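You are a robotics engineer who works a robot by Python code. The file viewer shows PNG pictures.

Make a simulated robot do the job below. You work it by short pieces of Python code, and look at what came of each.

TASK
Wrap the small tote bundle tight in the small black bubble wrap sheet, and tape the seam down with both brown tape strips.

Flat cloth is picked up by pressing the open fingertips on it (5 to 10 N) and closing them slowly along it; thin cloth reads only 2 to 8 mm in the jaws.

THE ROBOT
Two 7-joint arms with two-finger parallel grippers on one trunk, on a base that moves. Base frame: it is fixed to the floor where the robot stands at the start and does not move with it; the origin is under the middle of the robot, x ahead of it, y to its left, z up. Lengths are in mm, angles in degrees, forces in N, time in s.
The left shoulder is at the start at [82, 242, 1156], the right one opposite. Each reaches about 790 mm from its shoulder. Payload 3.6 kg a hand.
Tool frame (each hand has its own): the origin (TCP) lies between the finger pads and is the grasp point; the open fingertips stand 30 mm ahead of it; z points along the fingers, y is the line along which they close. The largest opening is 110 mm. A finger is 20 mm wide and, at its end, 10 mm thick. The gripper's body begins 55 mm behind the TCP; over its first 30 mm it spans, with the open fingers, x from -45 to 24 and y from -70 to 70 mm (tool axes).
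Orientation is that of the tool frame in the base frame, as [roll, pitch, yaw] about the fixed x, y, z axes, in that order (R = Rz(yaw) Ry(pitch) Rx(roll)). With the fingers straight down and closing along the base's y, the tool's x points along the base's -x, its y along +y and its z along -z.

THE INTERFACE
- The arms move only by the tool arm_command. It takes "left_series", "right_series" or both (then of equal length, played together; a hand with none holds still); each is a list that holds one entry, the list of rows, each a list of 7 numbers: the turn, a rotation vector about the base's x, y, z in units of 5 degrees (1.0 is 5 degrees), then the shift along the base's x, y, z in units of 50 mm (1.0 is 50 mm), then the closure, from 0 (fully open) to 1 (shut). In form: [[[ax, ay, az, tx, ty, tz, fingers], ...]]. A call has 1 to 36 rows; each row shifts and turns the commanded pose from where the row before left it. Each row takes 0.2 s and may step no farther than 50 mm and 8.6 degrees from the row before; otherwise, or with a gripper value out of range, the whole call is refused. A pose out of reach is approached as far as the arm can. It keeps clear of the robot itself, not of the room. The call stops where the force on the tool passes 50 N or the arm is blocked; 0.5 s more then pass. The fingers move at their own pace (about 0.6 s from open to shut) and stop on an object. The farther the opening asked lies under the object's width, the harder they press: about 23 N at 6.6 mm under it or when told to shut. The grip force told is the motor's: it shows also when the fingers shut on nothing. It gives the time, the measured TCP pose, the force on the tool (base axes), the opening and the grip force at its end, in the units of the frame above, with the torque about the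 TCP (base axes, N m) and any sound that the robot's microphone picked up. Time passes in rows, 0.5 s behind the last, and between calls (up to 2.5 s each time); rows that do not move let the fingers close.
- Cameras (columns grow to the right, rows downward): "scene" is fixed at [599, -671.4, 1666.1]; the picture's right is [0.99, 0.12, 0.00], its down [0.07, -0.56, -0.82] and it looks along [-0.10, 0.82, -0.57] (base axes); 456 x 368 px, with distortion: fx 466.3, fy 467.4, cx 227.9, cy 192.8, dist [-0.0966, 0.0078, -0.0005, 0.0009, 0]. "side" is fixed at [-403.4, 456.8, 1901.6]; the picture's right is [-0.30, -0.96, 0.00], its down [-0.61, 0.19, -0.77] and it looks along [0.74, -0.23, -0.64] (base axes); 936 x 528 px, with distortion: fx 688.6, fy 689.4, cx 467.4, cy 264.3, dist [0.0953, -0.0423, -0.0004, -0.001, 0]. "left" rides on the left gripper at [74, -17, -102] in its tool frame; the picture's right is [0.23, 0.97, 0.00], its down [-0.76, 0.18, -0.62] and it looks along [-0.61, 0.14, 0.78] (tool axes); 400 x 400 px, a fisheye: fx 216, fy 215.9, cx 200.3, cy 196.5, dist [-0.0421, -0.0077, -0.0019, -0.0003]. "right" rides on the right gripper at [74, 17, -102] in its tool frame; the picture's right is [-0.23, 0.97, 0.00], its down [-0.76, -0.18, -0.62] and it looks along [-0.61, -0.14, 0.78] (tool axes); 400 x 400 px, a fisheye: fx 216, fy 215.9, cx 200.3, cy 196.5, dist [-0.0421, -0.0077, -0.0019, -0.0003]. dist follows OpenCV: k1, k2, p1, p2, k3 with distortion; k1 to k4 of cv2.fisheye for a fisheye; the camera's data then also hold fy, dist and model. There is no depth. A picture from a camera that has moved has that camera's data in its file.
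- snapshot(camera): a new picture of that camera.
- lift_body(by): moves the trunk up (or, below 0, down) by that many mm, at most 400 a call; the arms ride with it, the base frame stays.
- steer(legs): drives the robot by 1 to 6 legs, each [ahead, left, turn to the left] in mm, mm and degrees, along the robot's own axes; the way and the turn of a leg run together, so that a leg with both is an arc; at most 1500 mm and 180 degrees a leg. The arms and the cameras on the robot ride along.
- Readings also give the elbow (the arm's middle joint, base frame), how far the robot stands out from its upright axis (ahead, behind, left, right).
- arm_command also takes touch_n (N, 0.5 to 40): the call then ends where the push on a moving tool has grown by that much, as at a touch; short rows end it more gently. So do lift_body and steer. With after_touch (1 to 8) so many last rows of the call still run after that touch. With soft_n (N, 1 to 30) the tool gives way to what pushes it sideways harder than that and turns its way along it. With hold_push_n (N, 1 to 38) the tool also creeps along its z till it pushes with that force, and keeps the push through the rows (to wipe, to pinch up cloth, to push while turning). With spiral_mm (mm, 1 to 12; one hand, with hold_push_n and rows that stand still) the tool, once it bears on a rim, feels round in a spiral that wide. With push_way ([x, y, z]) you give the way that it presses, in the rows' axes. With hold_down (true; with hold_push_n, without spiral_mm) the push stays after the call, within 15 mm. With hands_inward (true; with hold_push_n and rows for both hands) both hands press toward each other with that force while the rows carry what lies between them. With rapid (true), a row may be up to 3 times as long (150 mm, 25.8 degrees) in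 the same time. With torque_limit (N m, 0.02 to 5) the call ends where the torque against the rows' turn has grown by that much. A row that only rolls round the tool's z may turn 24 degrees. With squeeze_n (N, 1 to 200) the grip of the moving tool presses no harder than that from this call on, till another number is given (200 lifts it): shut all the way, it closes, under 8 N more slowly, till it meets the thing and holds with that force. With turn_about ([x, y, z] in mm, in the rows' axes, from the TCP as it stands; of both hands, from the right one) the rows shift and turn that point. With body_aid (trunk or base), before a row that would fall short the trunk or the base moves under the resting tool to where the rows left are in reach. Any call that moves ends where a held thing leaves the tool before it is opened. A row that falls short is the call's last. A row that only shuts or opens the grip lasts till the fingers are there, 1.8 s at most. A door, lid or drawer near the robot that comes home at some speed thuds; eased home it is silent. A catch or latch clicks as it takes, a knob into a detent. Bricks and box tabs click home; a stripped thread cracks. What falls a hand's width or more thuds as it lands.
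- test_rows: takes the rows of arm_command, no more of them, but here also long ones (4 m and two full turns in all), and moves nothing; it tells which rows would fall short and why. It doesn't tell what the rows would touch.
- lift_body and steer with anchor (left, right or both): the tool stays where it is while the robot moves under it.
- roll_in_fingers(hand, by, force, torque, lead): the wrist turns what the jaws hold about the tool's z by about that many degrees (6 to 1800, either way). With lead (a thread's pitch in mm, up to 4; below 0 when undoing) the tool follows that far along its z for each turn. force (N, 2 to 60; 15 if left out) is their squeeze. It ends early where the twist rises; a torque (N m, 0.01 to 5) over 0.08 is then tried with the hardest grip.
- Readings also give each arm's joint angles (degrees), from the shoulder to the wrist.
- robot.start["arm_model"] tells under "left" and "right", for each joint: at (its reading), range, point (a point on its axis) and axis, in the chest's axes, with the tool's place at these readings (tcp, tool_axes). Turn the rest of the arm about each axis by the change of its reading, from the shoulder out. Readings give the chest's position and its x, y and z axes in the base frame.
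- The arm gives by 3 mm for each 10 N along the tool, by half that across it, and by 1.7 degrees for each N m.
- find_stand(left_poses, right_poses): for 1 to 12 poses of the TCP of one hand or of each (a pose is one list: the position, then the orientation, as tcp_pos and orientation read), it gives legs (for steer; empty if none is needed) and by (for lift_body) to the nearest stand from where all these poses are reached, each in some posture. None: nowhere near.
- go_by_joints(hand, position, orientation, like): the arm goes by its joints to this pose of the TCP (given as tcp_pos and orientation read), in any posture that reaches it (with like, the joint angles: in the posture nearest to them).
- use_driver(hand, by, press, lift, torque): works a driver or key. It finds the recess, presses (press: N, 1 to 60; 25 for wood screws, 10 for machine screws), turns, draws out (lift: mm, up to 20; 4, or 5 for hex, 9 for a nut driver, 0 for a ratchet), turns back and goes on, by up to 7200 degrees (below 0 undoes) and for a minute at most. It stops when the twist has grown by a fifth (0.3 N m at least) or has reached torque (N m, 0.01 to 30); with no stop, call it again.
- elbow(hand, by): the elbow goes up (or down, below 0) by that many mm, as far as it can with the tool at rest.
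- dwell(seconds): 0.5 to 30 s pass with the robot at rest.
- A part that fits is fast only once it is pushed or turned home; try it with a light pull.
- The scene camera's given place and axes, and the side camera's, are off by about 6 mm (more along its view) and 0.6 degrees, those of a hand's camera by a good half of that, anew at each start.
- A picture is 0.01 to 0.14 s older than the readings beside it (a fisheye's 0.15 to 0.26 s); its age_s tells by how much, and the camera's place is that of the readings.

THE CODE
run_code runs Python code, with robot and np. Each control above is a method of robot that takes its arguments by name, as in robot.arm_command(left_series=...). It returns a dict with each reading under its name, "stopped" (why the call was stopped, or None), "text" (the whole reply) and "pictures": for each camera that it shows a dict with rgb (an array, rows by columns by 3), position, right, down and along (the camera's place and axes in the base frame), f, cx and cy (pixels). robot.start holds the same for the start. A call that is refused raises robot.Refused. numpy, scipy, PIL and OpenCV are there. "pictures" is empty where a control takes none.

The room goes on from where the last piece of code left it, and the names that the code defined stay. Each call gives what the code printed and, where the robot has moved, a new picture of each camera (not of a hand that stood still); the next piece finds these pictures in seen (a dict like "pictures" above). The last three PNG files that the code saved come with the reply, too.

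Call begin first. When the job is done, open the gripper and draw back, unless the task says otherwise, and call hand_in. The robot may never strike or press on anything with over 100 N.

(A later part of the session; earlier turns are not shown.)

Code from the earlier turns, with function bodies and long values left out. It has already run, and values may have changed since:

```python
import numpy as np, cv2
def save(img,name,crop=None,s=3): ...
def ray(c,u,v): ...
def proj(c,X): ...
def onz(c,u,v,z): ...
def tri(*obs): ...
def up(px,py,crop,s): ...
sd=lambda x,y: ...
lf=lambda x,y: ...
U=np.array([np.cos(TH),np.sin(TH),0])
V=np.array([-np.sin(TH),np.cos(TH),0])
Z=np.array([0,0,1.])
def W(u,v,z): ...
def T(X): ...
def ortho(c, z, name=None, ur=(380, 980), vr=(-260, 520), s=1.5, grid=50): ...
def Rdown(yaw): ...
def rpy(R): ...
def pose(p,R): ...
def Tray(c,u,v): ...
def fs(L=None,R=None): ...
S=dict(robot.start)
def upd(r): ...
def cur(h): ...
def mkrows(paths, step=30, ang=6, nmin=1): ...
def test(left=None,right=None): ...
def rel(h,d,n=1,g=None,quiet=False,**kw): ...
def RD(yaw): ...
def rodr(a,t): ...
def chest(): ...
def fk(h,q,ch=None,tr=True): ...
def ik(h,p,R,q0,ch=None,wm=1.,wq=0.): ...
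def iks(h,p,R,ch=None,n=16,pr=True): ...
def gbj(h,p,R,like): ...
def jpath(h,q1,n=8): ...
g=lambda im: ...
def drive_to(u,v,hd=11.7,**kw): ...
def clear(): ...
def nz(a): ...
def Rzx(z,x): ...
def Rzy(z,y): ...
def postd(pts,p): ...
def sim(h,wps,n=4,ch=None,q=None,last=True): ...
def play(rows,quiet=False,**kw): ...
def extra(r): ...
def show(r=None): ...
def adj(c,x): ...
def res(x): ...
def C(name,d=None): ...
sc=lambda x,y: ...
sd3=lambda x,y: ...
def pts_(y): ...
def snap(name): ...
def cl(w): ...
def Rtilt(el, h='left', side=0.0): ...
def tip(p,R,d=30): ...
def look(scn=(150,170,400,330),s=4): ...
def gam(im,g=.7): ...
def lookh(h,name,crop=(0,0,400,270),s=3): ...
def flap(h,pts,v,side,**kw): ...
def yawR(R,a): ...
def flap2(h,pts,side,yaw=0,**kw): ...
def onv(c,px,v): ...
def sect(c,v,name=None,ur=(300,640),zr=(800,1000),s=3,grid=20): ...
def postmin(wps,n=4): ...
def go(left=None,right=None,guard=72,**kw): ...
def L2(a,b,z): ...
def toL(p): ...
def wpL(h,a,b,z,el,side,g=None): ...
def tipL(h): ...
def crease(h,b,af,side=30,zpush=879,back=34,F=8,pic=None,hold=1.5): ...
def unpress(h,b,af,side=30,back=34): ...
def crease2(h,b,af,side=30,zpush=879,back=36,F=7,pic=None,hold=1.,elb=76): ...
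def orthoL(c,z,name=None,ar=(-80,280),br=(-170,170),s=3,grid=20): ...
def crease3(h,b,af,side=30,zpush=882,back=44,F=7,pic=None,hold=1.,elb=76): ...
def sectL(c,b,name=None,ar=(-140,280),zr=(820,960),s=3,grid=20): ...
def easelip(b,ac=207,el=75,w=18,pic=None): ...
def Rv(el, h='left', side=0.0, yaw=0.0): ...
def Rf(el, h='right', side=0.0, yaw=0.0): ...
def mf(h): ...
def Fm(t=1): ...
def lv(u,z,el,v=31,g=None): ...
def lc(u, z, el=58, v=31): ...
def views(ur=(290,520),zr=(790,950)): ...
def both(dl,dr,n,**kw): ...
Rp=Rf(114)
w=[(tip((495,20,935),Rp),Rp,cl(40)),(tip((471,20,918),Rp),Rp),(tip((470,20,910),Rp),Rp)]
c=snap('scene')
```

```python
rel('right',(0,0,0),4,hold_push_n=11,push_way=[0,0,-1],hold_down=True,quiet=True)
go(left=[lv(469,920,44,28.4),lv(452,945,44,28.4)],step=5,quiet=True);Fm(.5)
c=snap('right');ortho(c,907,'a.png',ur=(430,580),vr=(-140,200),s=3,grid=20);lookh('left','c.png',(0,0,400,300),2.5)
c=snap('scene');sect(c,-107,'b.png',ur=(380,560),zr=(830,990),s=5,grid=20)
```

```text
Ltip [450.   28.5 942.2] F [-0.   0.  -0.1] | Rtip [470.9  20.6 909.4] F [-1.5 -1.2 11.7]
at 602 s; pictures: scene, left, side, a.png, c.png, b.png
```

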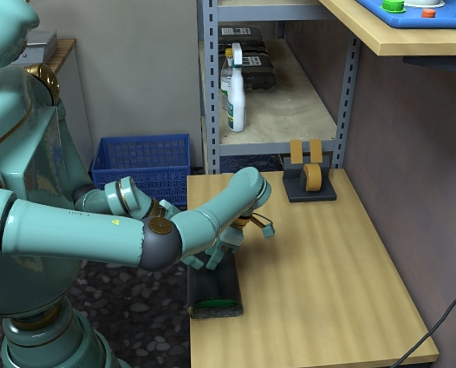

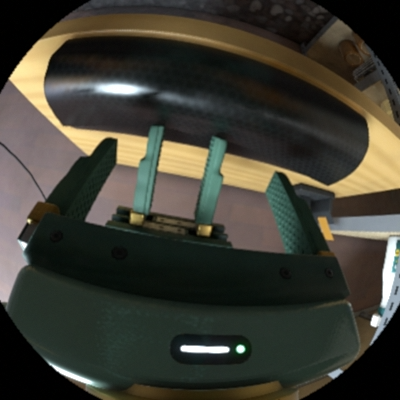

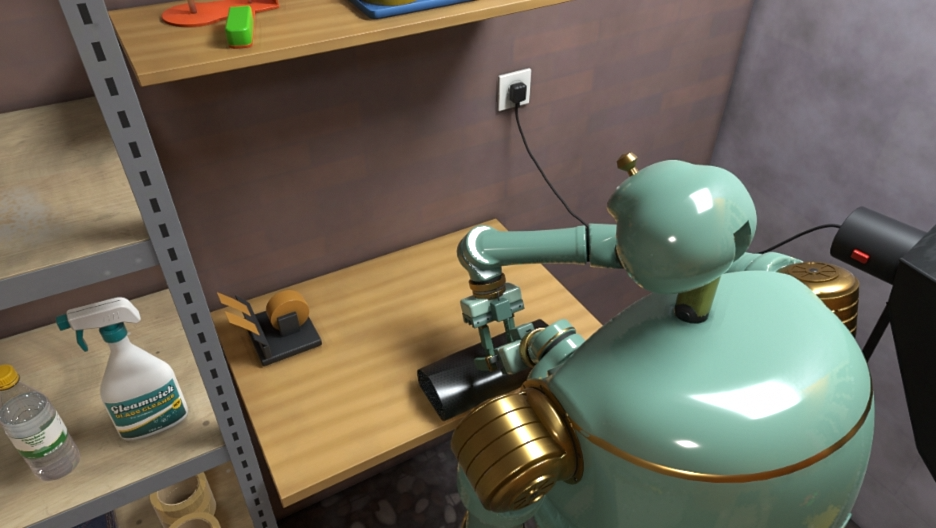

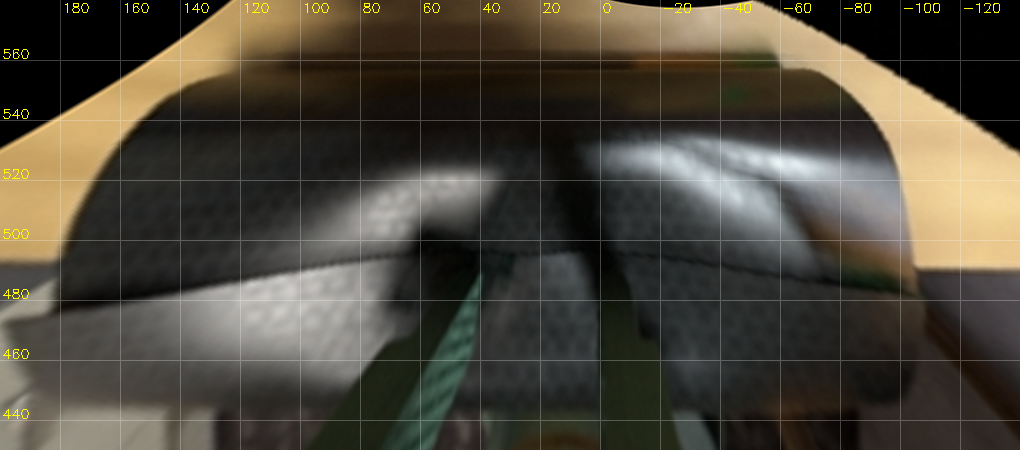

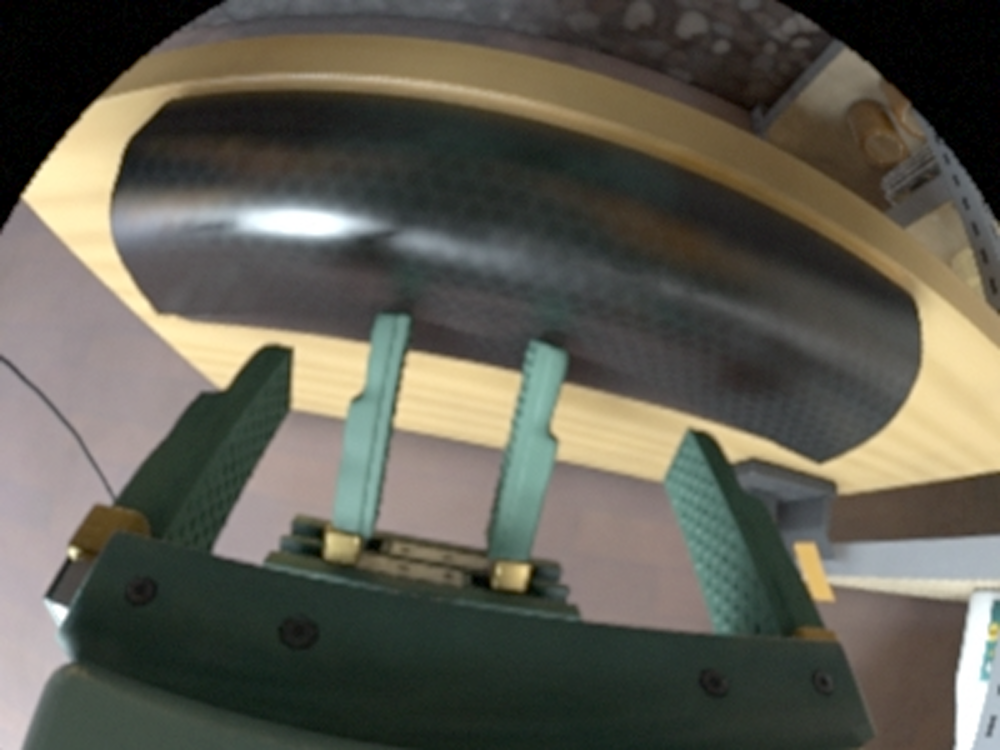

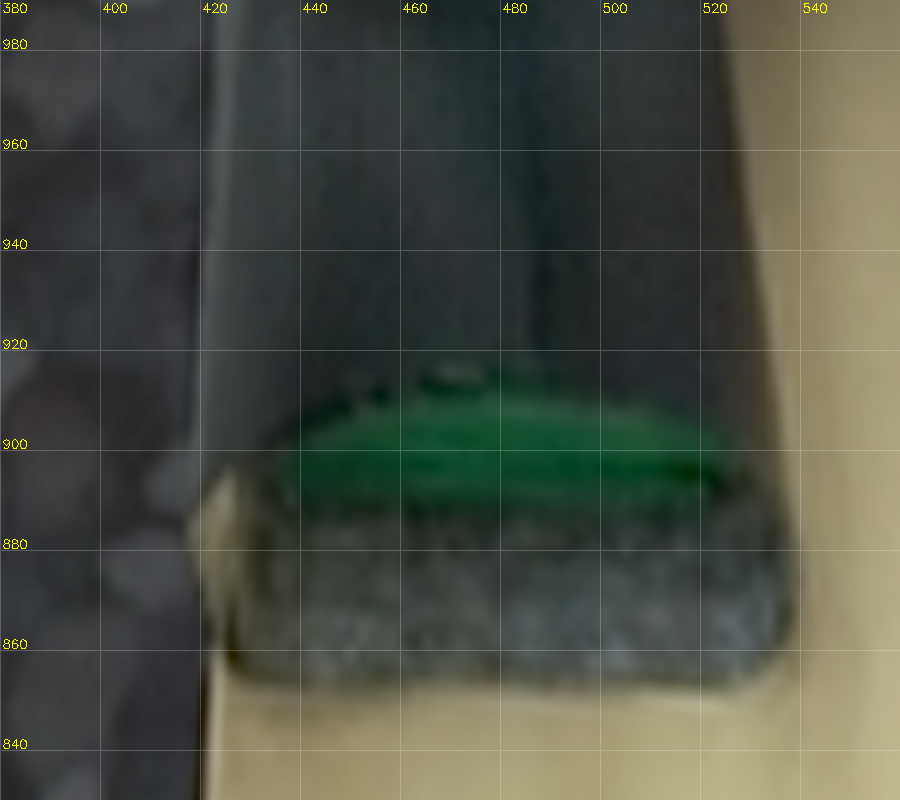

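```python
c0,C0=chest();bu=T([*S['robot x, y, heading'][:2],0]);print(bu, S['left_joint angles'])
def Rpick(el,lean=0): return Rf(el,'left',lean)
Rm=Rtilt(50,'left',0)
q1=sim('left',[(tip((470,180,990),Rv(48)),Rv(48)),(tip((520,230,1010),Rm),Rm),(tip((560,260,1010),Rpick(55)),Rpick(55))])
for du,dv,dz in ((130,0,0),(180,0,0),(230,0,0),(180,0,-60),(230,0,-60)):
    ch=(c0+du*U+dv*V+dz*Z-(dz*0.28)*U,C0);print('base u',bu[0]+du,'dz',dz)
    q=sim('left',[(tip((700,380,1020),Rpick(75)),Rpick(75))],ch=ch,q=q1)
    for el in (80,):
        R=Rpick(el,12);sim('left',[(tip((762,450,955),R),R),(tip((823,450,955),R),R)],ch=ch,q=q)
```

```text
[26.5 28.4  0. ] [15.5, -2.1, -51.3, 117.8, 11.4, -116.6, 81.6]
l [ 450.  180. 1012.] err 0.0 margin 8 post 325 elb [167. 332. 963.] wrist [ 323.  180. 1154.] [  18   14  -30  136   44 -130   78]
l [ 501.  230. 1033.] err 0.0 margin 10 post 213 elb [ 255.  485. 1118.] wrist [ 379.  230. 1178.] [  54   48  -59  128   65 -107   10]
l [ 543.  260. 1035.] err 0.0 margin 18 post 177 elb [ 271.  499. 1174.] wrist [ 434.  260. 1190.] [ 70  52 -72 117  72 -93 -89]
base u 156.5 dz 0
l [ 692.  380. 1049.] err 0.0 margin 31 post 32 elb [ 390.  517. 1207.] wrist [ 643.  380. 1232.] [  77   57  -69   94  103 -101 -115]
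l [757. 456. 984.] err 0.0 margin 20 post 20 elb [ 438.  457. 1162.] wrist [ 725.  496. 1167.] [  69   41  -46   47  102 -102 -152]
l [818. 456. 984.] err 22.6 margin 1 post 53 elb [ 494.  383. 1209.] wrist [ 761.  486. 1169.] [  82   25  -44   12   90  -93 -171]
base u 206.5 dz 0
l [ 692.  380. 1049.] err 0.0 margin 28 post 13 elb [ 404.  542. 1214.] wrist [ 643.  380. 1232.] [  76   65  -70  107  104 -100 -109]
l [757. 456. 984.] err 0.0 margin 28 post 0 elb [ 436.  506. 1158.] wrist [ 725.  496. 1167.] [  62   53  -49   69  109  -99 -144]
l [818. 456. 984.] err 0.0 margin 17 post 12 elb [ 502.  437. 1161.] wrist [ 786.  496. 1167.] [  69   36  -38   40   95 -105 -155]
base u 256.5 dz 0
l [ 692.  380. 1049.] err 0.0 margin 24 post 0 elb [ 416.  560. 1223.] wrist [ 643.  380. 1232.] [  74   73  -70  119  104  -98 -105]
l [757. 456. 984.] err 0.0 margin 32 post 0 elb [ 439.  540. 1174.] wrist [ 725.  496. 1167.] [  57   64  -53   84  112  -93 -140]
l [818. 456. 984.] err 0.0 margin 29 post 0 elb [ 498.  488. 1141.] wrist [ 786.  496. 1167.] [  59   48  -39   65  104 -106 -143]
base u 206.5 dz -60
l [ 692.  380. 1049.] err 0.0 margin 27 post 8 elb [ 413.  548. 1182.] wrist [ 643.  380. 1232.] [  86   68  -72  111  115 -108 -104]
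l [757. 456. 984.] err 0.0 margin 36 post 0 elb [ 439.  526. 1133.] wrist [ 725.  496. 1167.] [  69   60  -55   77  117 -104 -136]
l [818. 456. 984.] err 0.0 margin 29 post 0 elb [ 502.  468. 1119.] wrist [ 786.  496. 1167.] [  72   43  -42   54  107 -114 -143]
base u 256.5 dz -60
l [ 692.  380. 1049.] err 0.0 margin 21 post 0 elb [ 425.  564. 1186.] wrist [ 643.  380. 1232.] [  85   76  -71  122  116 -107 -100]
l [757. 456. 984.] err 0.0 margin 28 post 0 elb [ 442.  554. 1148.] wrist [ 725.  496. 1167.] [  67   70  -58   91  119  -98 -134]
l [818. 456. 984.] err 0.0 margin 37 post 0 elb [ 501.  513. 1116.] wrist [ 786.  496. 1167.] [  65   55  -46   73  114 -110 -135]
at 602 s; pictures: none, as the robot has not moved
```

```python
p_,R_,pts=fk('left',S['left_joint angles']);sh=T(pts[1]);L1=np.linalg.norm(pts[3]-pts[1]);L2_=np.linalg.norm(pts[5]-pts[3]);print('shoulder',sh,'L',L1,L2_)
p_,R_,ptr=fk('right',S['right_joint angles']);shr=T(ptr[1]);print(shr)
def pd(X): return np.hypot(np.maximum(0,np.maximum(483-X[:,0],X[:,0]-526)),np.maximum(0,np.maximum(503-X[:,1],X[:,1]-545))).min()
def swv(s,w):
    d=np.linalg.norm(w-s)
    if d>L1+L2_-6: return 'far %.0f'%d
    a=(L1**2-L2_**2+d*d)/(2*d);r=np.sqrt(L1**2-a*a);n=(w-s)/d;e1=np.cross([0,0,1],n);e1/=np.linalg.norm(e1);e2=np.cross(n,e1)
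    out=[]
    for ph in(-90,-60,-30,0,30,60,90):
        e=s+a*n+r*(np.cos(np.radians(ph))*e1+np.sin(np.radians(ph))*e2)
        out.append(int(pd(np.r_[np.linspace(s,e,20),np.linspace(e,w,20)])))
    return 'd %.0f r %.0f '%(d,r)+str(out)
for bu_,bv_ in((170,28),(200,-40),(230,-40),(230,-90),(260,-90),(260,-130),(290,-130)):
    s=sh+np.array([bu_-26.5,bv_-28.4,0])
    for el,ln in((80,0),):
        R=Rpick(el,ln)
        print(bu_,bv_,el,ln,*[swv(s,T(tip((u,450,955),R,220))) for u in(762,823)],sep=' | ')
```

```text
shoulder [  75.6  268.5 1255.9] L 313.2987686488677 289.3973674055664
[  77.2 -214.9 1255.8]
170 | 28 | 80 | 0 | d 543 r 131 [117, 74, 39, 22, 32, 68, 117] | far 600
200 | -40 | 80 | 0 | d 543 r 131 [139, 100, 69, 55, 63, 94, 139] | far 597
230 | -40 | 80 | 0 | d 517 r 155 [143, 96, 58, 38, 48, 86, 143] | d 570 r 97 [162, 124, 94, 81, 90, 120, 162]
230 | -90 | 80 | 0 | d 543 r 131 [154, 119, 89, 76, 83, 113, 154] | d 594 r 51 [177, 159, 145, 139, 144, 158, 177]
260 | -90 | 80 | 0 | d 519 r 153 [158, 116, 81, 65, 72, 107, 158] | d 569 r 100 [182, 146, 117, 105, 113, 142, 182]
260 | -130 | 80 | 0 | d 543 r 131 [166, 134, 106, 93, 101, 128, 166] | d 591 r 60 [193, 173, 158, 151, 157, 172, 193]
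290 | -130 | 80 | 0 | d 520 r 152 [170, 132, 99, 84, 92, 124, 170] | d 567 r 102 [199, 164, 136, 124, 132, 161, 199]
at 602 s; pictures: none, as the robot has not moved
```

```python
Rm=Rtilt(42,'left',0)
w=[(tip((455,120,975),Rv(42)),Rv(42)),(tip((520,215,985),Rv(40)),Rv(40)),(tip((550,225,985),Rm),Rm,cl(44)),(tip((570,230,985),Rpick(42)),Rpick(42))]
r=test(left=w)
if 'every row' in r['text']:
    go(left=w[:2],step=20,quiet=True);clear();print(T(S['left_elbow']))
    go(left=w[2],step=20,ang=7,quiet=True);clear();print(T(S['left_elbow']))
    go(left=w[3],step=20,ang=7);clear();Fm(.5)
```

```text
every row is in reach
 post dist (axis) 284.0
 right min v -214.0
[162.5 382.4 978.1]
 post dist (axis) 231.0
 right min v -214.0
[ 233.9  462.6 1067.1]
L [ 549.2  230.6 1007.1] z [ 0.74  0.   -0.67] y [ 0.01 -1.   -0.  ] F [ 0.1  0.3 -0.1] w 44.1 gf 0.0 elb [ 267.  486. 1137.] q [ 62  49 -74 119  47 -88 -81]
R [483.2  20.6 936.8] z [-0.41  0.   -0.91] y [-0. -1.  0.] F [-1.  -1.4 11.7] w 39.8 gf 0.1 elb [ 374. -194. 1159.] q [  77    2  -86   56  132 -118  -86]
 post dist (axis) 197.0
 right min v -214.0
Ltip [570.1 231.6 986.1] F [-0.3  0.2  0. ] | Rtip [470.9  20.6 909.4] F [-1.5 -1.7 11.4]
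at 611 s; pictures: scene, left, side
```

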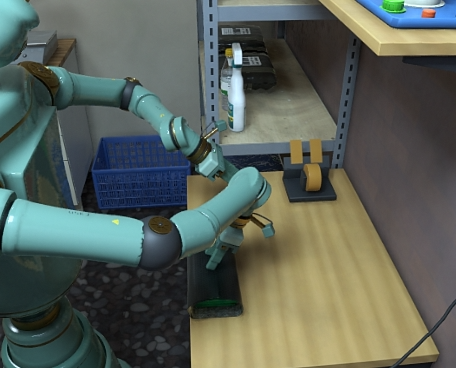

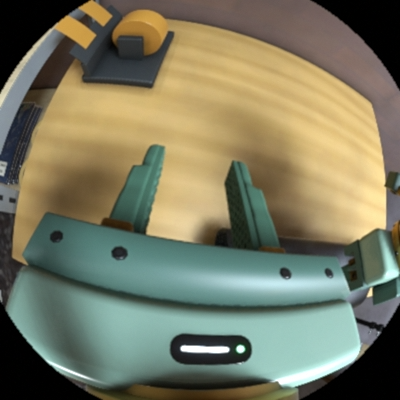

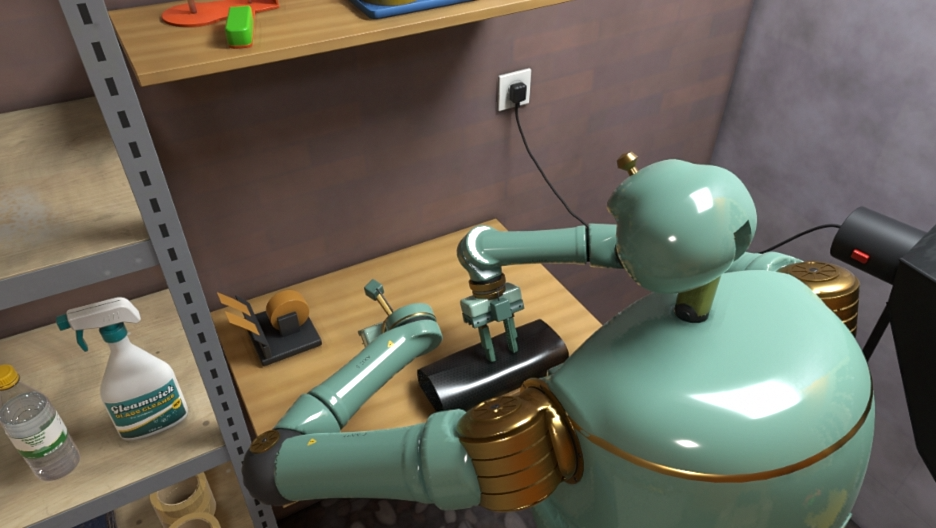

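```python
go(left=(tip((575,305,1000),Rpick(45)),Rpick(45)),step=20,quiet=True);clear();print(T(S['left_elbow']))
r=drive_to(126,-55,anchor='right');Fm(.5);clear()
if not r['stopped']:
    rel('right',(50,0,0),14,hold_push_n=11,push_way=[0,0,-1],hold_down=True,quiet=True);Fm(.5)
    c=snap('right');ortho(c,907,'a.png',ur=(480,630),vr=(-140,200),s=3,grid=20)
    c=snap('scene');sect(c,-107,'b.png',ur=(430,610),zr=(830,990),s=5,grid=20)
```

```text
post dist (axis) 176.0
 right min v -214.0
[ 233.3  525.  1170.1]
L [ 655.3  222.3 1021.1] z [ 0.71  0.   -0.71] y [ 0. -1. -0.] F [ 0.9 -0.8 -1. ] w 44.1 gf 0.1 elb [ 333.  440. 1172.] q [ 64  60 -72 118  54 -77 -93]
R [484.1  21.1 936.3] z [-0.41  0.   -0.91] y [-0. -1.  0.] F [-0.3 -0.4 10.8] w 39.8 gf 0.0 elb [ 468. -252. 1143.] q [  74   -3  -90   72  129 -111  -69]
base [120.7 -52.8   0. ] 11.9 chest [ 157.9  -56.5 1257.1]
Ltip [676.6 222.7 999.7] F [-0.2 -0.3 -0.1] | Rtip [471.8  21.2 908.9] F [-0.7 -1.  10.9]
 post dist (axis) 154.0
 right min v -298.0
Ltip [676.2 222.8 999.9] F [-0.2  0.2  0.3] | Rtip [519.3  21.5 908.6] F [-2.9 -0.1 11.6]
at 620 s; pictures: scene, right, left, side, a.png, b.png
```

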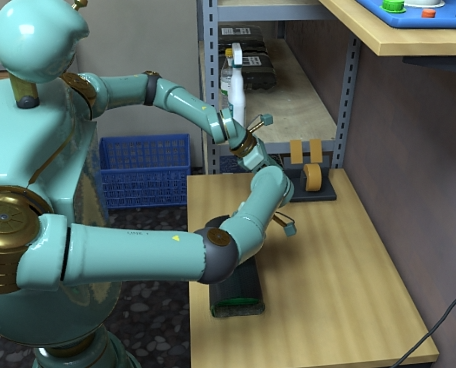

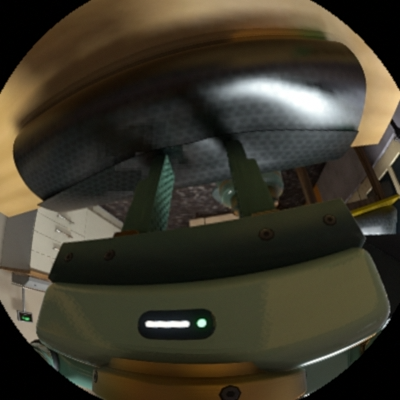

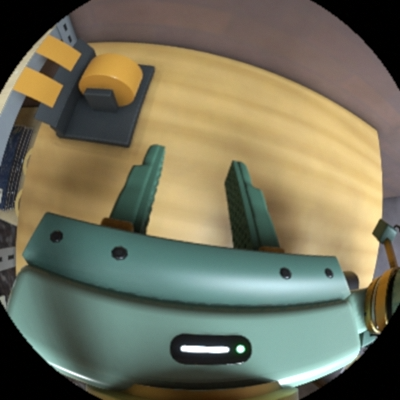

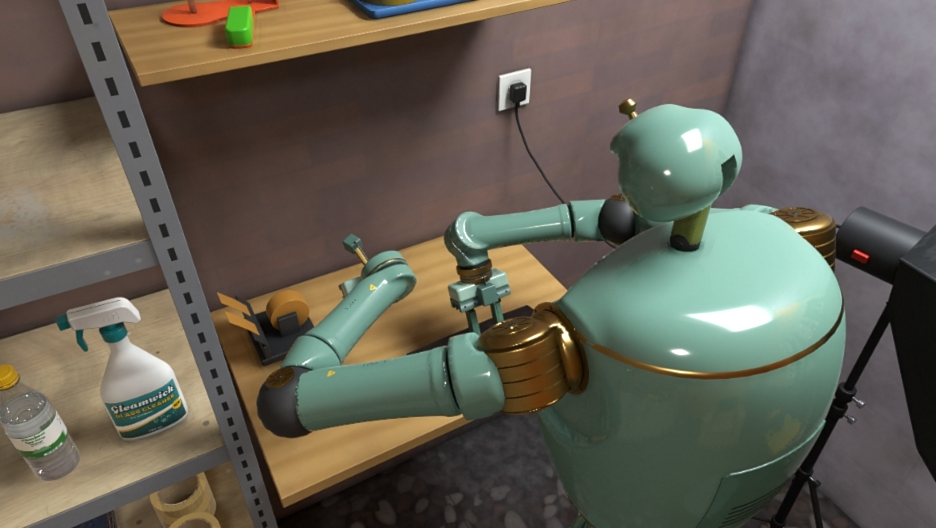

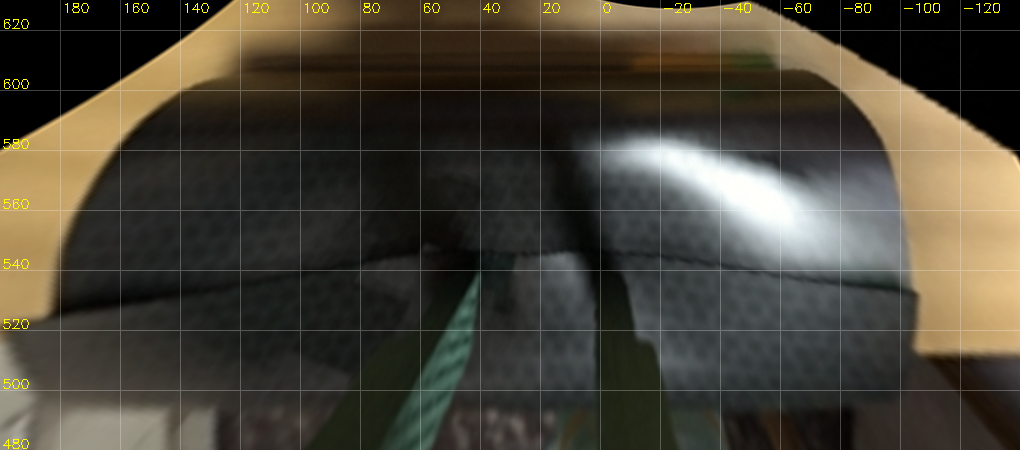

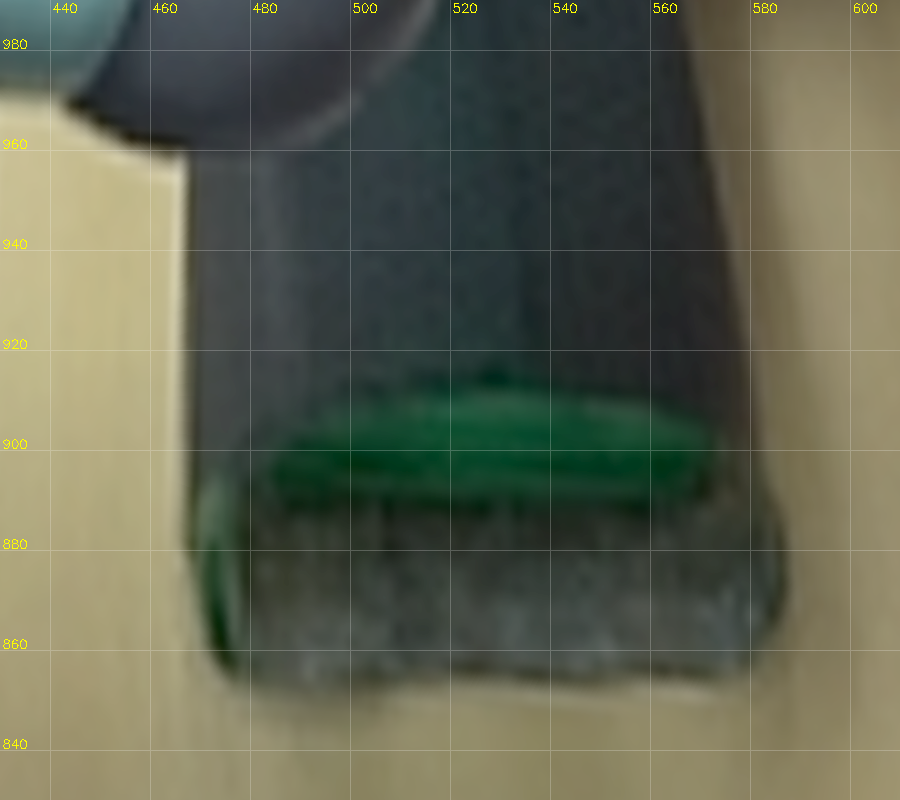

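```python
go(left=(tip((675,275,1015),Rpick(72)),Rpick(72)),step=20,quiet=True);clear();print(T(S['left_elbow']))
r=drive_to(203,-72,anchor='right');Fm(.5);clear()
c1=lookh('left','a.png',(0,0,400,300),2.5)
w=(tip((745,370,1020),Rpick(78)),Rpick(78))
sim('left',[w]);test(left=w)
```

```text
post dist (axis) 125.0
 right min v -298.0
[ 364.3  432.9 1205.7]
L [ 748.3  255.4 1043.3] z [ 0.31 -0.   -0.95] y [ 0. -1.  0.] F [-0.9  0.1  0. ] w 44.1 gf 0.0 elb [ 446.  414. 1204.] q [  78   57  -72   97   99  -96 -112]
R [533.2  21.5 934.8] z [-0.41  0.   -0.91] y [-0. -1. -0.] F [-1.4 -0.7 11.6] w 39.8 gf 0.0 elb [ 545. -258. 1138.] q [  73   -5  -91   76  127 -109  -64]
base [205.8 -72.8   0. ] 12.0 chest [ 239.2  -75.  1258. ]
Ltip [ 757.5  255.4 1014.7] F [-0.3  0.3  0.2] | Rtip [520.9  21.6 907.4] F [-0.8 -0.4 11.6]
 post dist (axis) 98.0
 right min v -317.0
l [ 739.  370. 1049.] err 0.0 margin 42 post 84 elb [ 418.  431. 1207.] wrist [ 699.  370. 1235.] [  74   62  -63   83  108 -103 -130]
every row is in reach
at 624 s; pictures: scene, left, side, a.png
```

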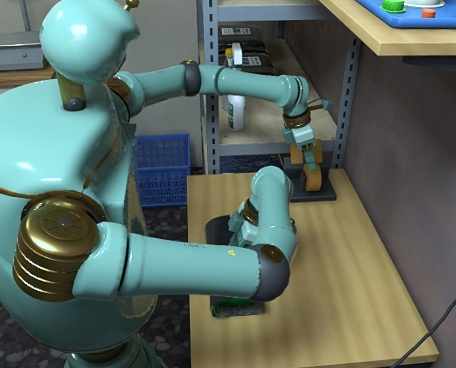

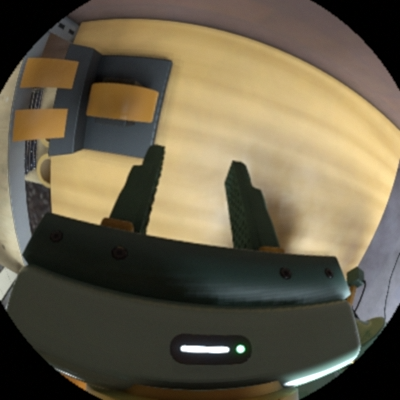

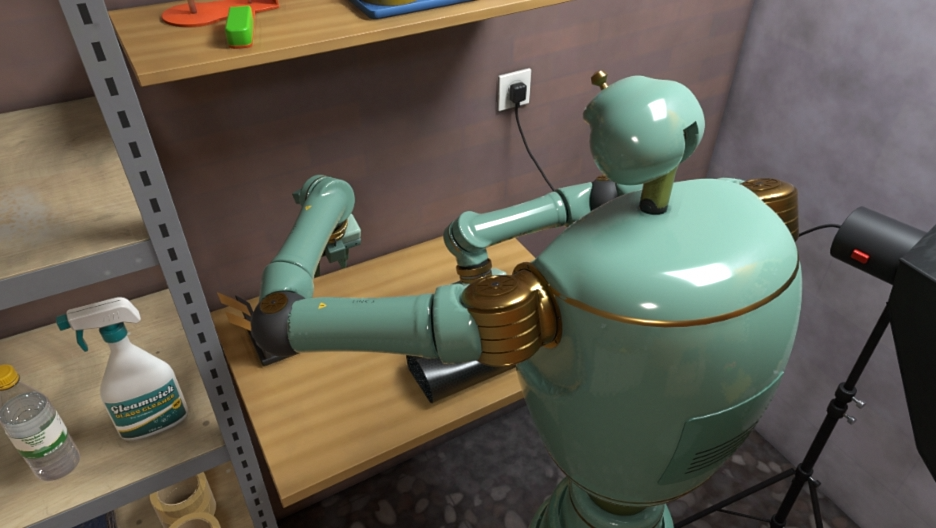

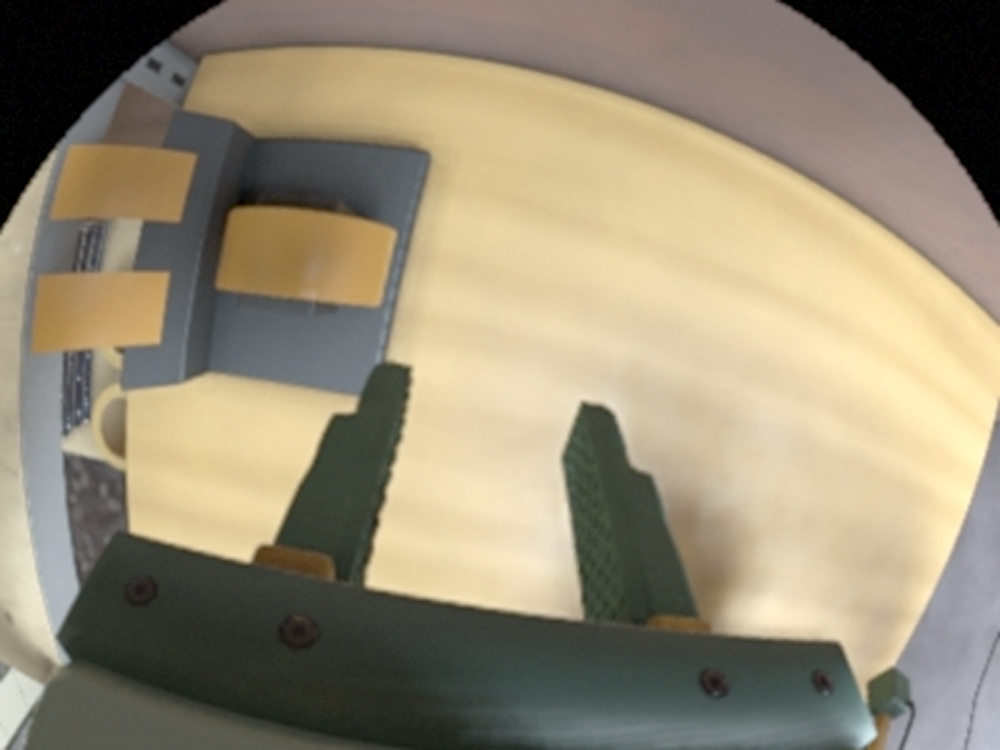

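```python
go(left=(tip((760,320,1018),Rpick(76)),Rpick(76)),step=15,quiet=True);clear();print(T(S['left_elbow']))
go(left=(tip((762,400,1020),Rpick(80)),Rpick(80)),step=15,quiet=True);clear();print(T(S['left_elbow']))
c2=lookh('left','b.png',(0,0,400,300),2.5)
```

```text
post dist (axis) 94.0
 right min v -317.0
[ 436.   420.2 1212.7]
 post dist (axis) 85.0
 right min v -316.0
[ 433.1  420.3 1212.9]
at 628 s; pictures: scene, left, side, b.png
```

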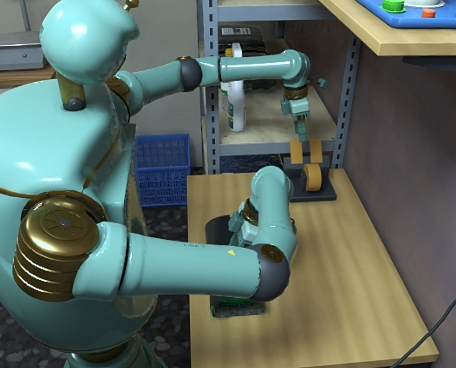

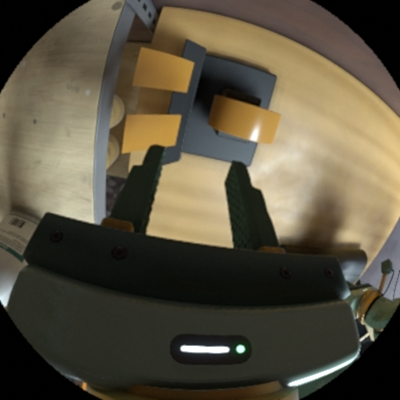

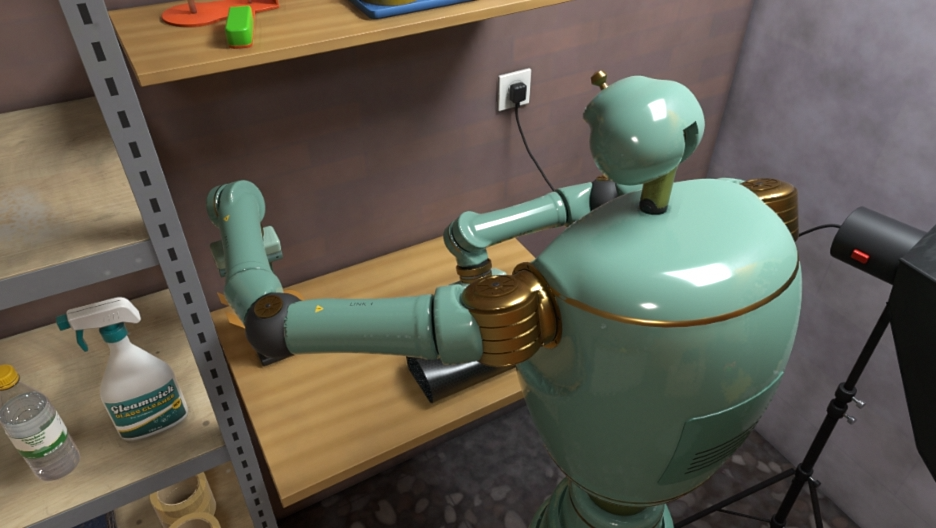

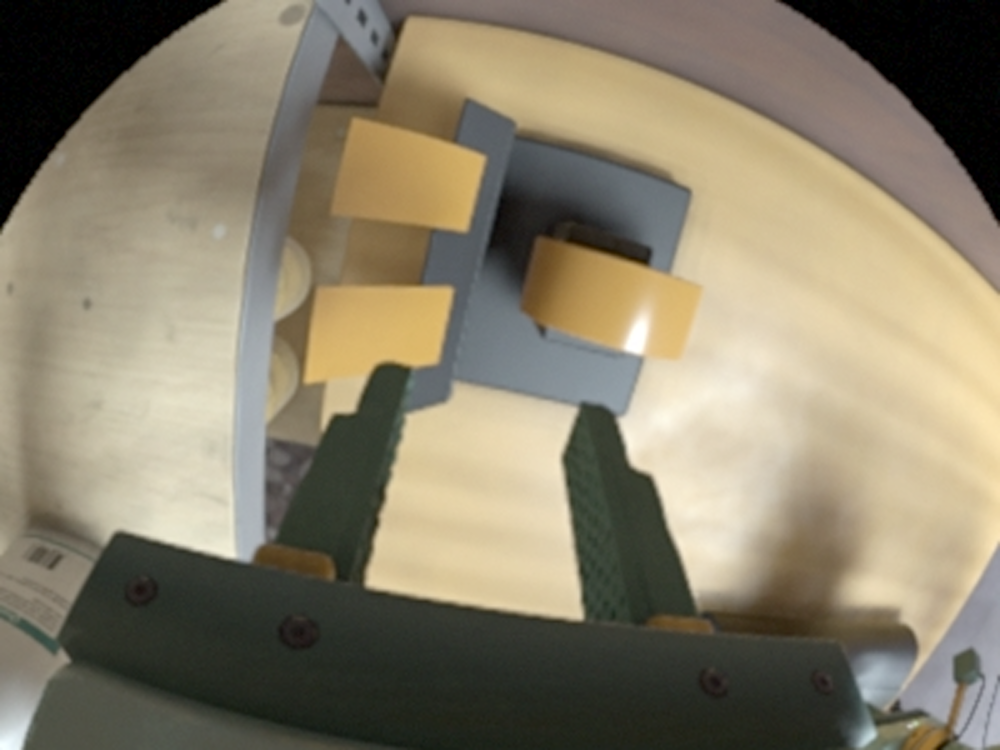

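```python
def px(x,y,s=2.5): return (x+.5)/s-.5,(y+.5)/s-.5
P={'t1 tip near':((31,353),(304,383)),'t1 tip far':((37,275),(316,287)),'t1 base far':((170,271),(453,287)),'t1 base near':((160,345),(439,364)),
   't2 tip near':((50,219),(331,215)),'t2 tip far':((69,145),(352,118)),'t2 base far':((197,154),(486,156)),'t2 base near':((180,222),(468,233))}
for k,(a,b) in P.items():
    X,e=tri((c1,*px(*a)),(c2,*px(*b)));print(k,T(X).round(1),e)
for ln in (0,10,20):
    R=Rpick(82,ln);sim('left',[(tip((762,455,995),R),R),(tip((762,450,957),R),R)])
```

```text
t1 tip near [744.1 470.2 976.7] [0.1, 0.1]
t1 tip far [780.6 469.7 978.5] [0.1, 0.1]
t1 base far [780.7 423.4 917.6] [0.3, 0.3]
t1 base near [743.2 422.6 918.8] [0.3, 0.3]
t2 tip near [806.7 469.2 976.7] [0.1, 0.1]
t2 tip far [843.  469.4 977.6] [0.1, 0.1]
t2 base far [843.4 422.5 918.7] [0.2, 0.2]
t2 base near [806.4 422.2 918.9] [0.0, 0.0]
l [ 758.  455. 1025.] err 0.0 margin 23 post 82 elb [ 447.  406. 1187.] wrist [ 731.  455. 1213.] [  70   54  -50   56  102 -109 -149]
l [758. 450. 987.] err 0.0 margin 20 post 84 elb [ 447.  398. 1163.] wrist [ 731.  450. 1175.] [  63   51  -43   56   96 -105 -152]
l [ 758.  460. 1024.] err 0.0 margin 15 post 79 elb [ 462.  393. 1183.] wrist [ 732.  493. 1210.] [  69   49  -38   44  105 -115 -157]
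l [758. 455. 986.] err 0.0 margin 12 post 84 elb [ 463.  381. 1157.] wrist [ 732.  488. 1172.] [  63   46  -28   43   97 -112 -160]
l [ 758.  465. 1023.] err 0.1 margin 1 post 77 elb [ 495.  366. 1211.] wrist [ 733.  530. 1200.] [  79   42  -30   19  101 -118 -171]
l [758. 460. 985.] err 3.7 margin 1 post 97 elb [ 489.  363. 1178.] wrist [ 730.  522. 1163.] [  70   40  -15   24   90 -117 -171]
at 628 s; pictures: none, as the robot has not moved
```

```python
Rk=Rpick(82,8)
w=[(tip((761,435,1008),Rk),Rk,cl(40))]
test(left=w+[(tip((762,459,963),Rk),Rk)])
go(left=w,step=10,quiet=True);clear()
go(left=(tip((759,463,992),Rk),Rk),step=8);clear()
c3=lookh('left','b.png',(0,0,400,300),2.5)
```

```text
every row is in reach
 post dist (axis) 74.0
 right min v -317.0
L [ 755.3  468.2 1022.6] z [ 0.13 -0.15 -0.98] y [-0.02 -0.99  0.14] F [ 0.2  0.5 -0.5] w 40.0 gf 0.1 elb [ 457.  402. 1208.] q [  78   54  -62   44  116 -105 -160]
R [533.1  21.5 934.9] z [-0.41  0.   -0.91] y [-0. -1. -0.] F [-0.3 -0.3 11.9] w 39.8 gf 0.0 elb [ 545. -258. 1138.] q [  73   -5  -91   76  127 -109  -64]
 post dist (axis) 71.0
 right min v -316.0
at 631 s; pictures: scene, left, side, b.png
```

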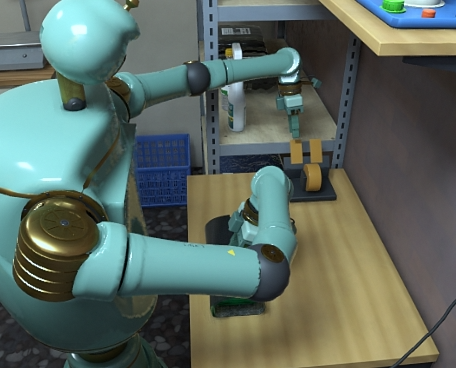

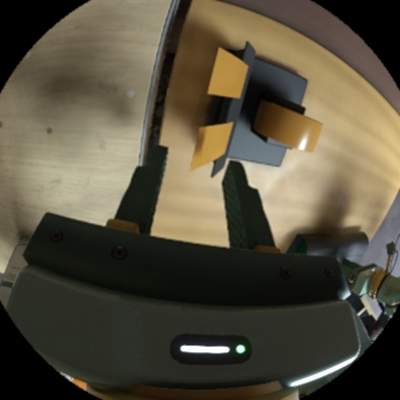

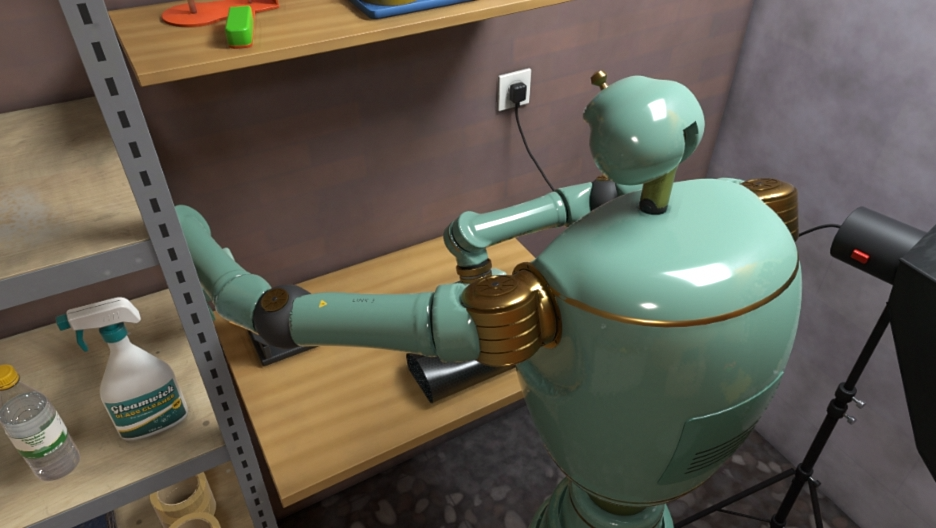

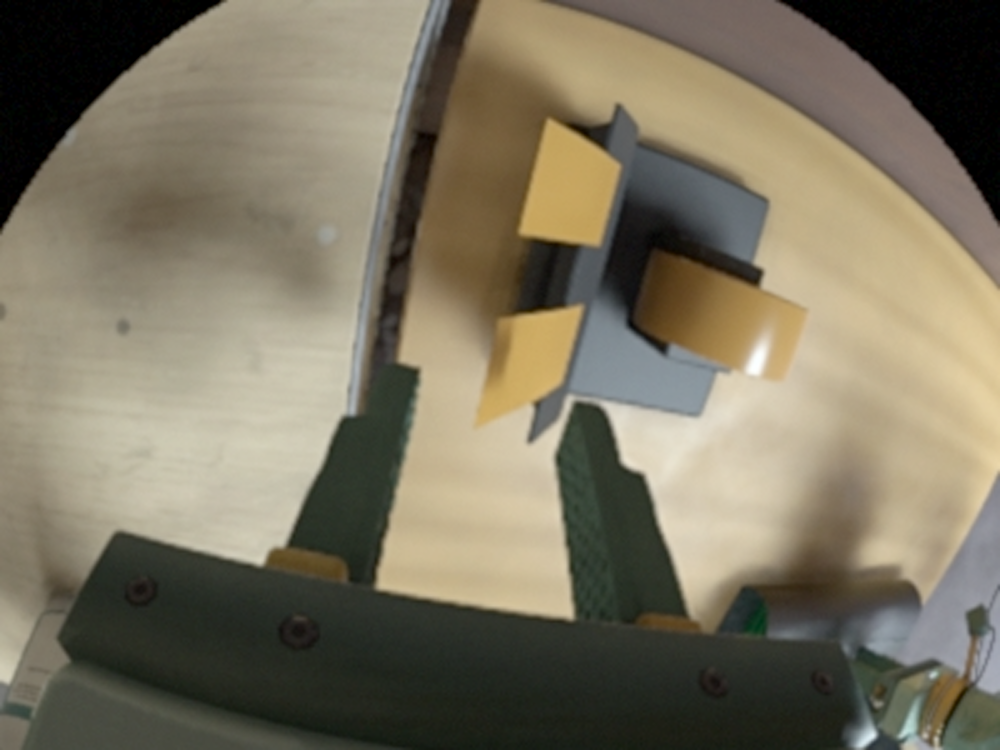

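```python
Rk=Rpick(82,6)
go(left=(tip((763,459.5,963),Rk),Rk),step=5,guard=65);clear()
c3=lookh('left','a.png',(100,80,300,260),5)
rel('left',(0,0,0),3,g=cl(16),quiet=True)
rel('left',(0,0,0),4,g=1);Fm(.5)
c4=lookh('left','b.png',(100,80,300,260),5)
```

```text
L [760.  460.2 991.9] z [ 0.14 -0.1  -0.99] y [-0.01 -1.    0.1 ] F [0.4 0.6 0.5] w 40.0 gf 0.1 elb [ 457.  404. 1194.] q [  74   53  -63   47  111  -98 -161]
R [533.2  21.5 934.8] z [-0.41  0.   -0.91] y [-0. -1. -0.] F [-0.4 -0.6 11.1] w 39.8 gf 0.0 elb [ 545. -258. 1138.] q [  73   -5  -91   76  127 -109  -64]
 post dist (axis) 78.0
 right min v -317.0
L [760.9 458.9 992.5] z [ 0.14 -0.1  -0.99] y [-0.01 -0.99  0.1 ] F [-0.8 -2.  -0.8] w 1.4 gf 23.2 elb [ 457.  404. 1194.] q [  74   53  -63   47  111  -98 -161]
R [533.2  21.5 934.8] z [-0.41  0.   -0.91] y [-0. -1. -0.] F [-0.8 -0.2 11.1] w 39.8 gf 0.0 elb [ 545. -258. 1138.] q [  73   -5  -91   76  127 -109  -64]
Ltip [765.  455.9 962.8] F [-0.5 -2.4 -0.3] | Rtip [520.9  21.6 907.4] F [-0.6 -0.8 11.3]
at 635 s; pictures: scene, left, side, a.png, b.png
```

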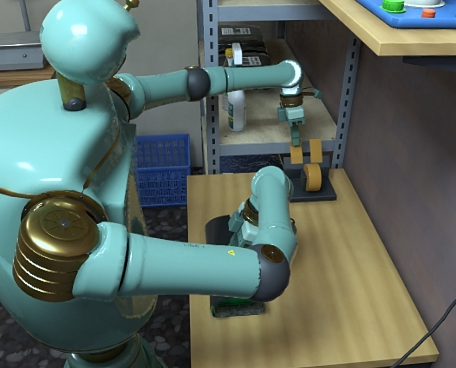

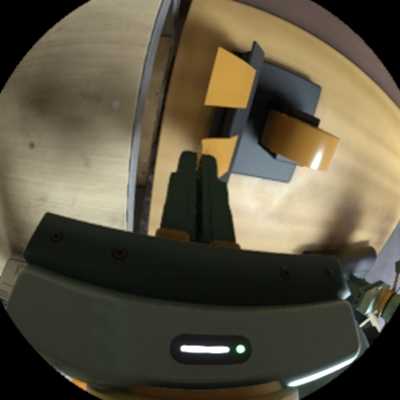

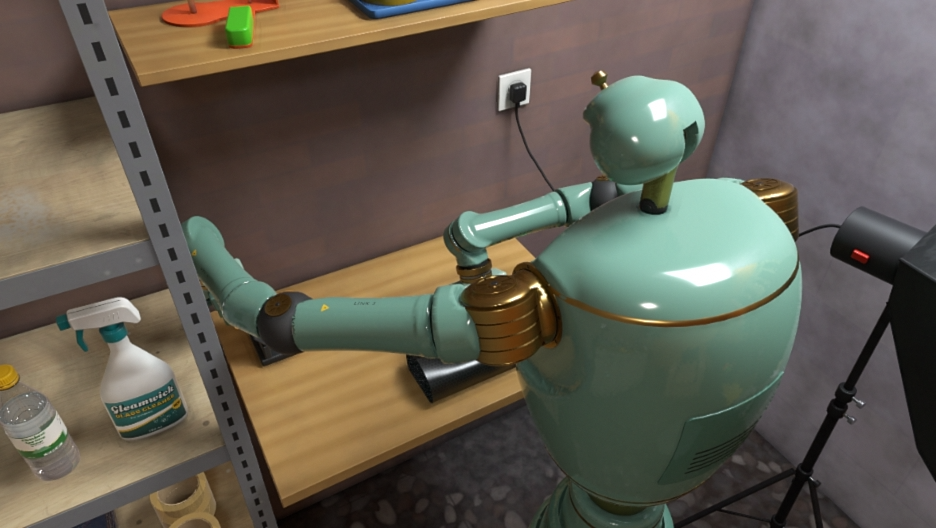

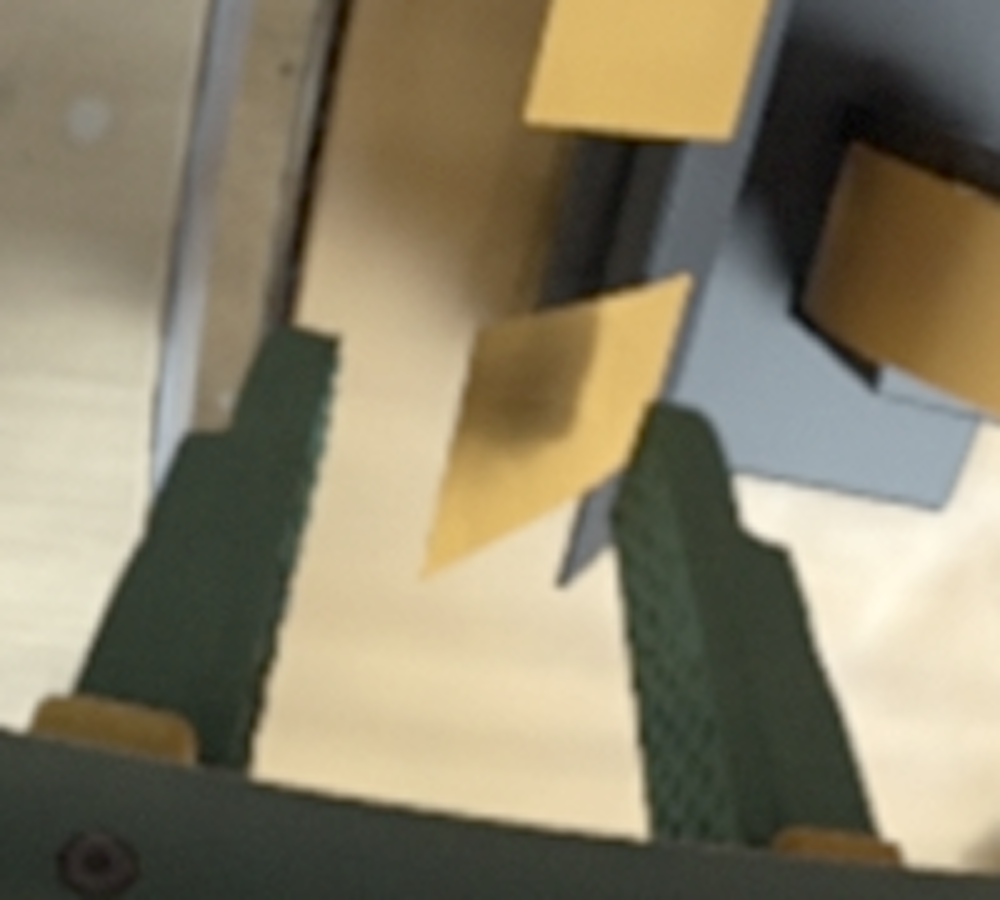

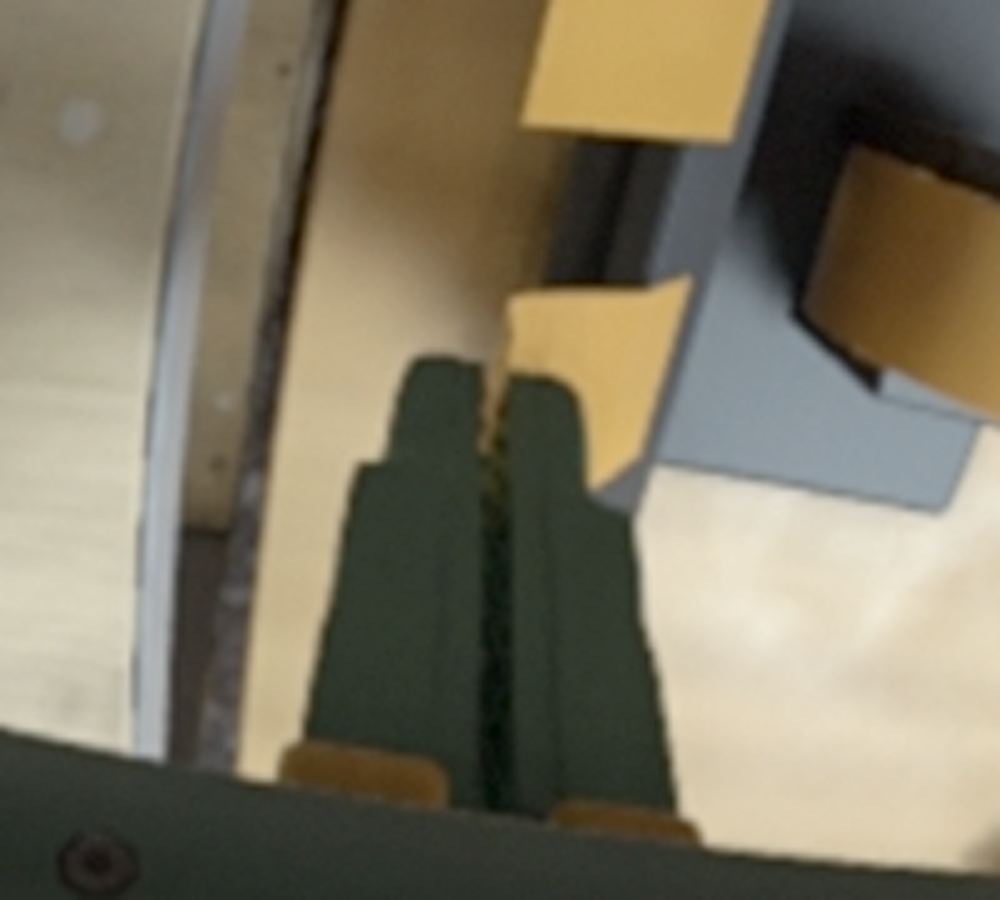

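```python
for v,z in ((448,968),(438,972),(428,975),(420,980),(416,990)):
    r=go(left=(tip((764,v,z),Rk),Rk),step=2.5,quiet=True,guard=65);Fm(.5)
    if np.linalg.norm(S['left_mean force'])>12 or r['stopped']: break
c4=lookh('left','b.png',(100,60,300,240),5);look((250,100,360,210),9)
```

```text
Ltip [762.7 449.5 968.2] F [ 3.  -1.8 -2.3] | Rtip [521.   21.6 907.5] F [-1.1 -1.2 11.9]
Ltip [762.5 438.8 971.4] F [ 0.3 -0.7 -0. ] | Rtip [520.9  21.5 907.4] F [-0.6 -0.4 11.5]
Ltip [763.6 427.4 974.7] F [-0.4  0.1 -1.5] | Rtip [521.   21.6 907.4] F [-0.6 -1.1 11.3]
Ltip [764.4 421.7 982.3] F [-0.5  0.3 -4.3] | Rtip [521.   21.6 907.4] F [-1.2 -1.3 11.8]
Ltip [764.6 416.4 989.3] F [ 0.2 -0.4 -1.2] | Rtip [521.   21.6 907.4] F [-0.6 -1.1 11.2]
at 645 s; pictures: scene, left, side, b.png, a.png
```

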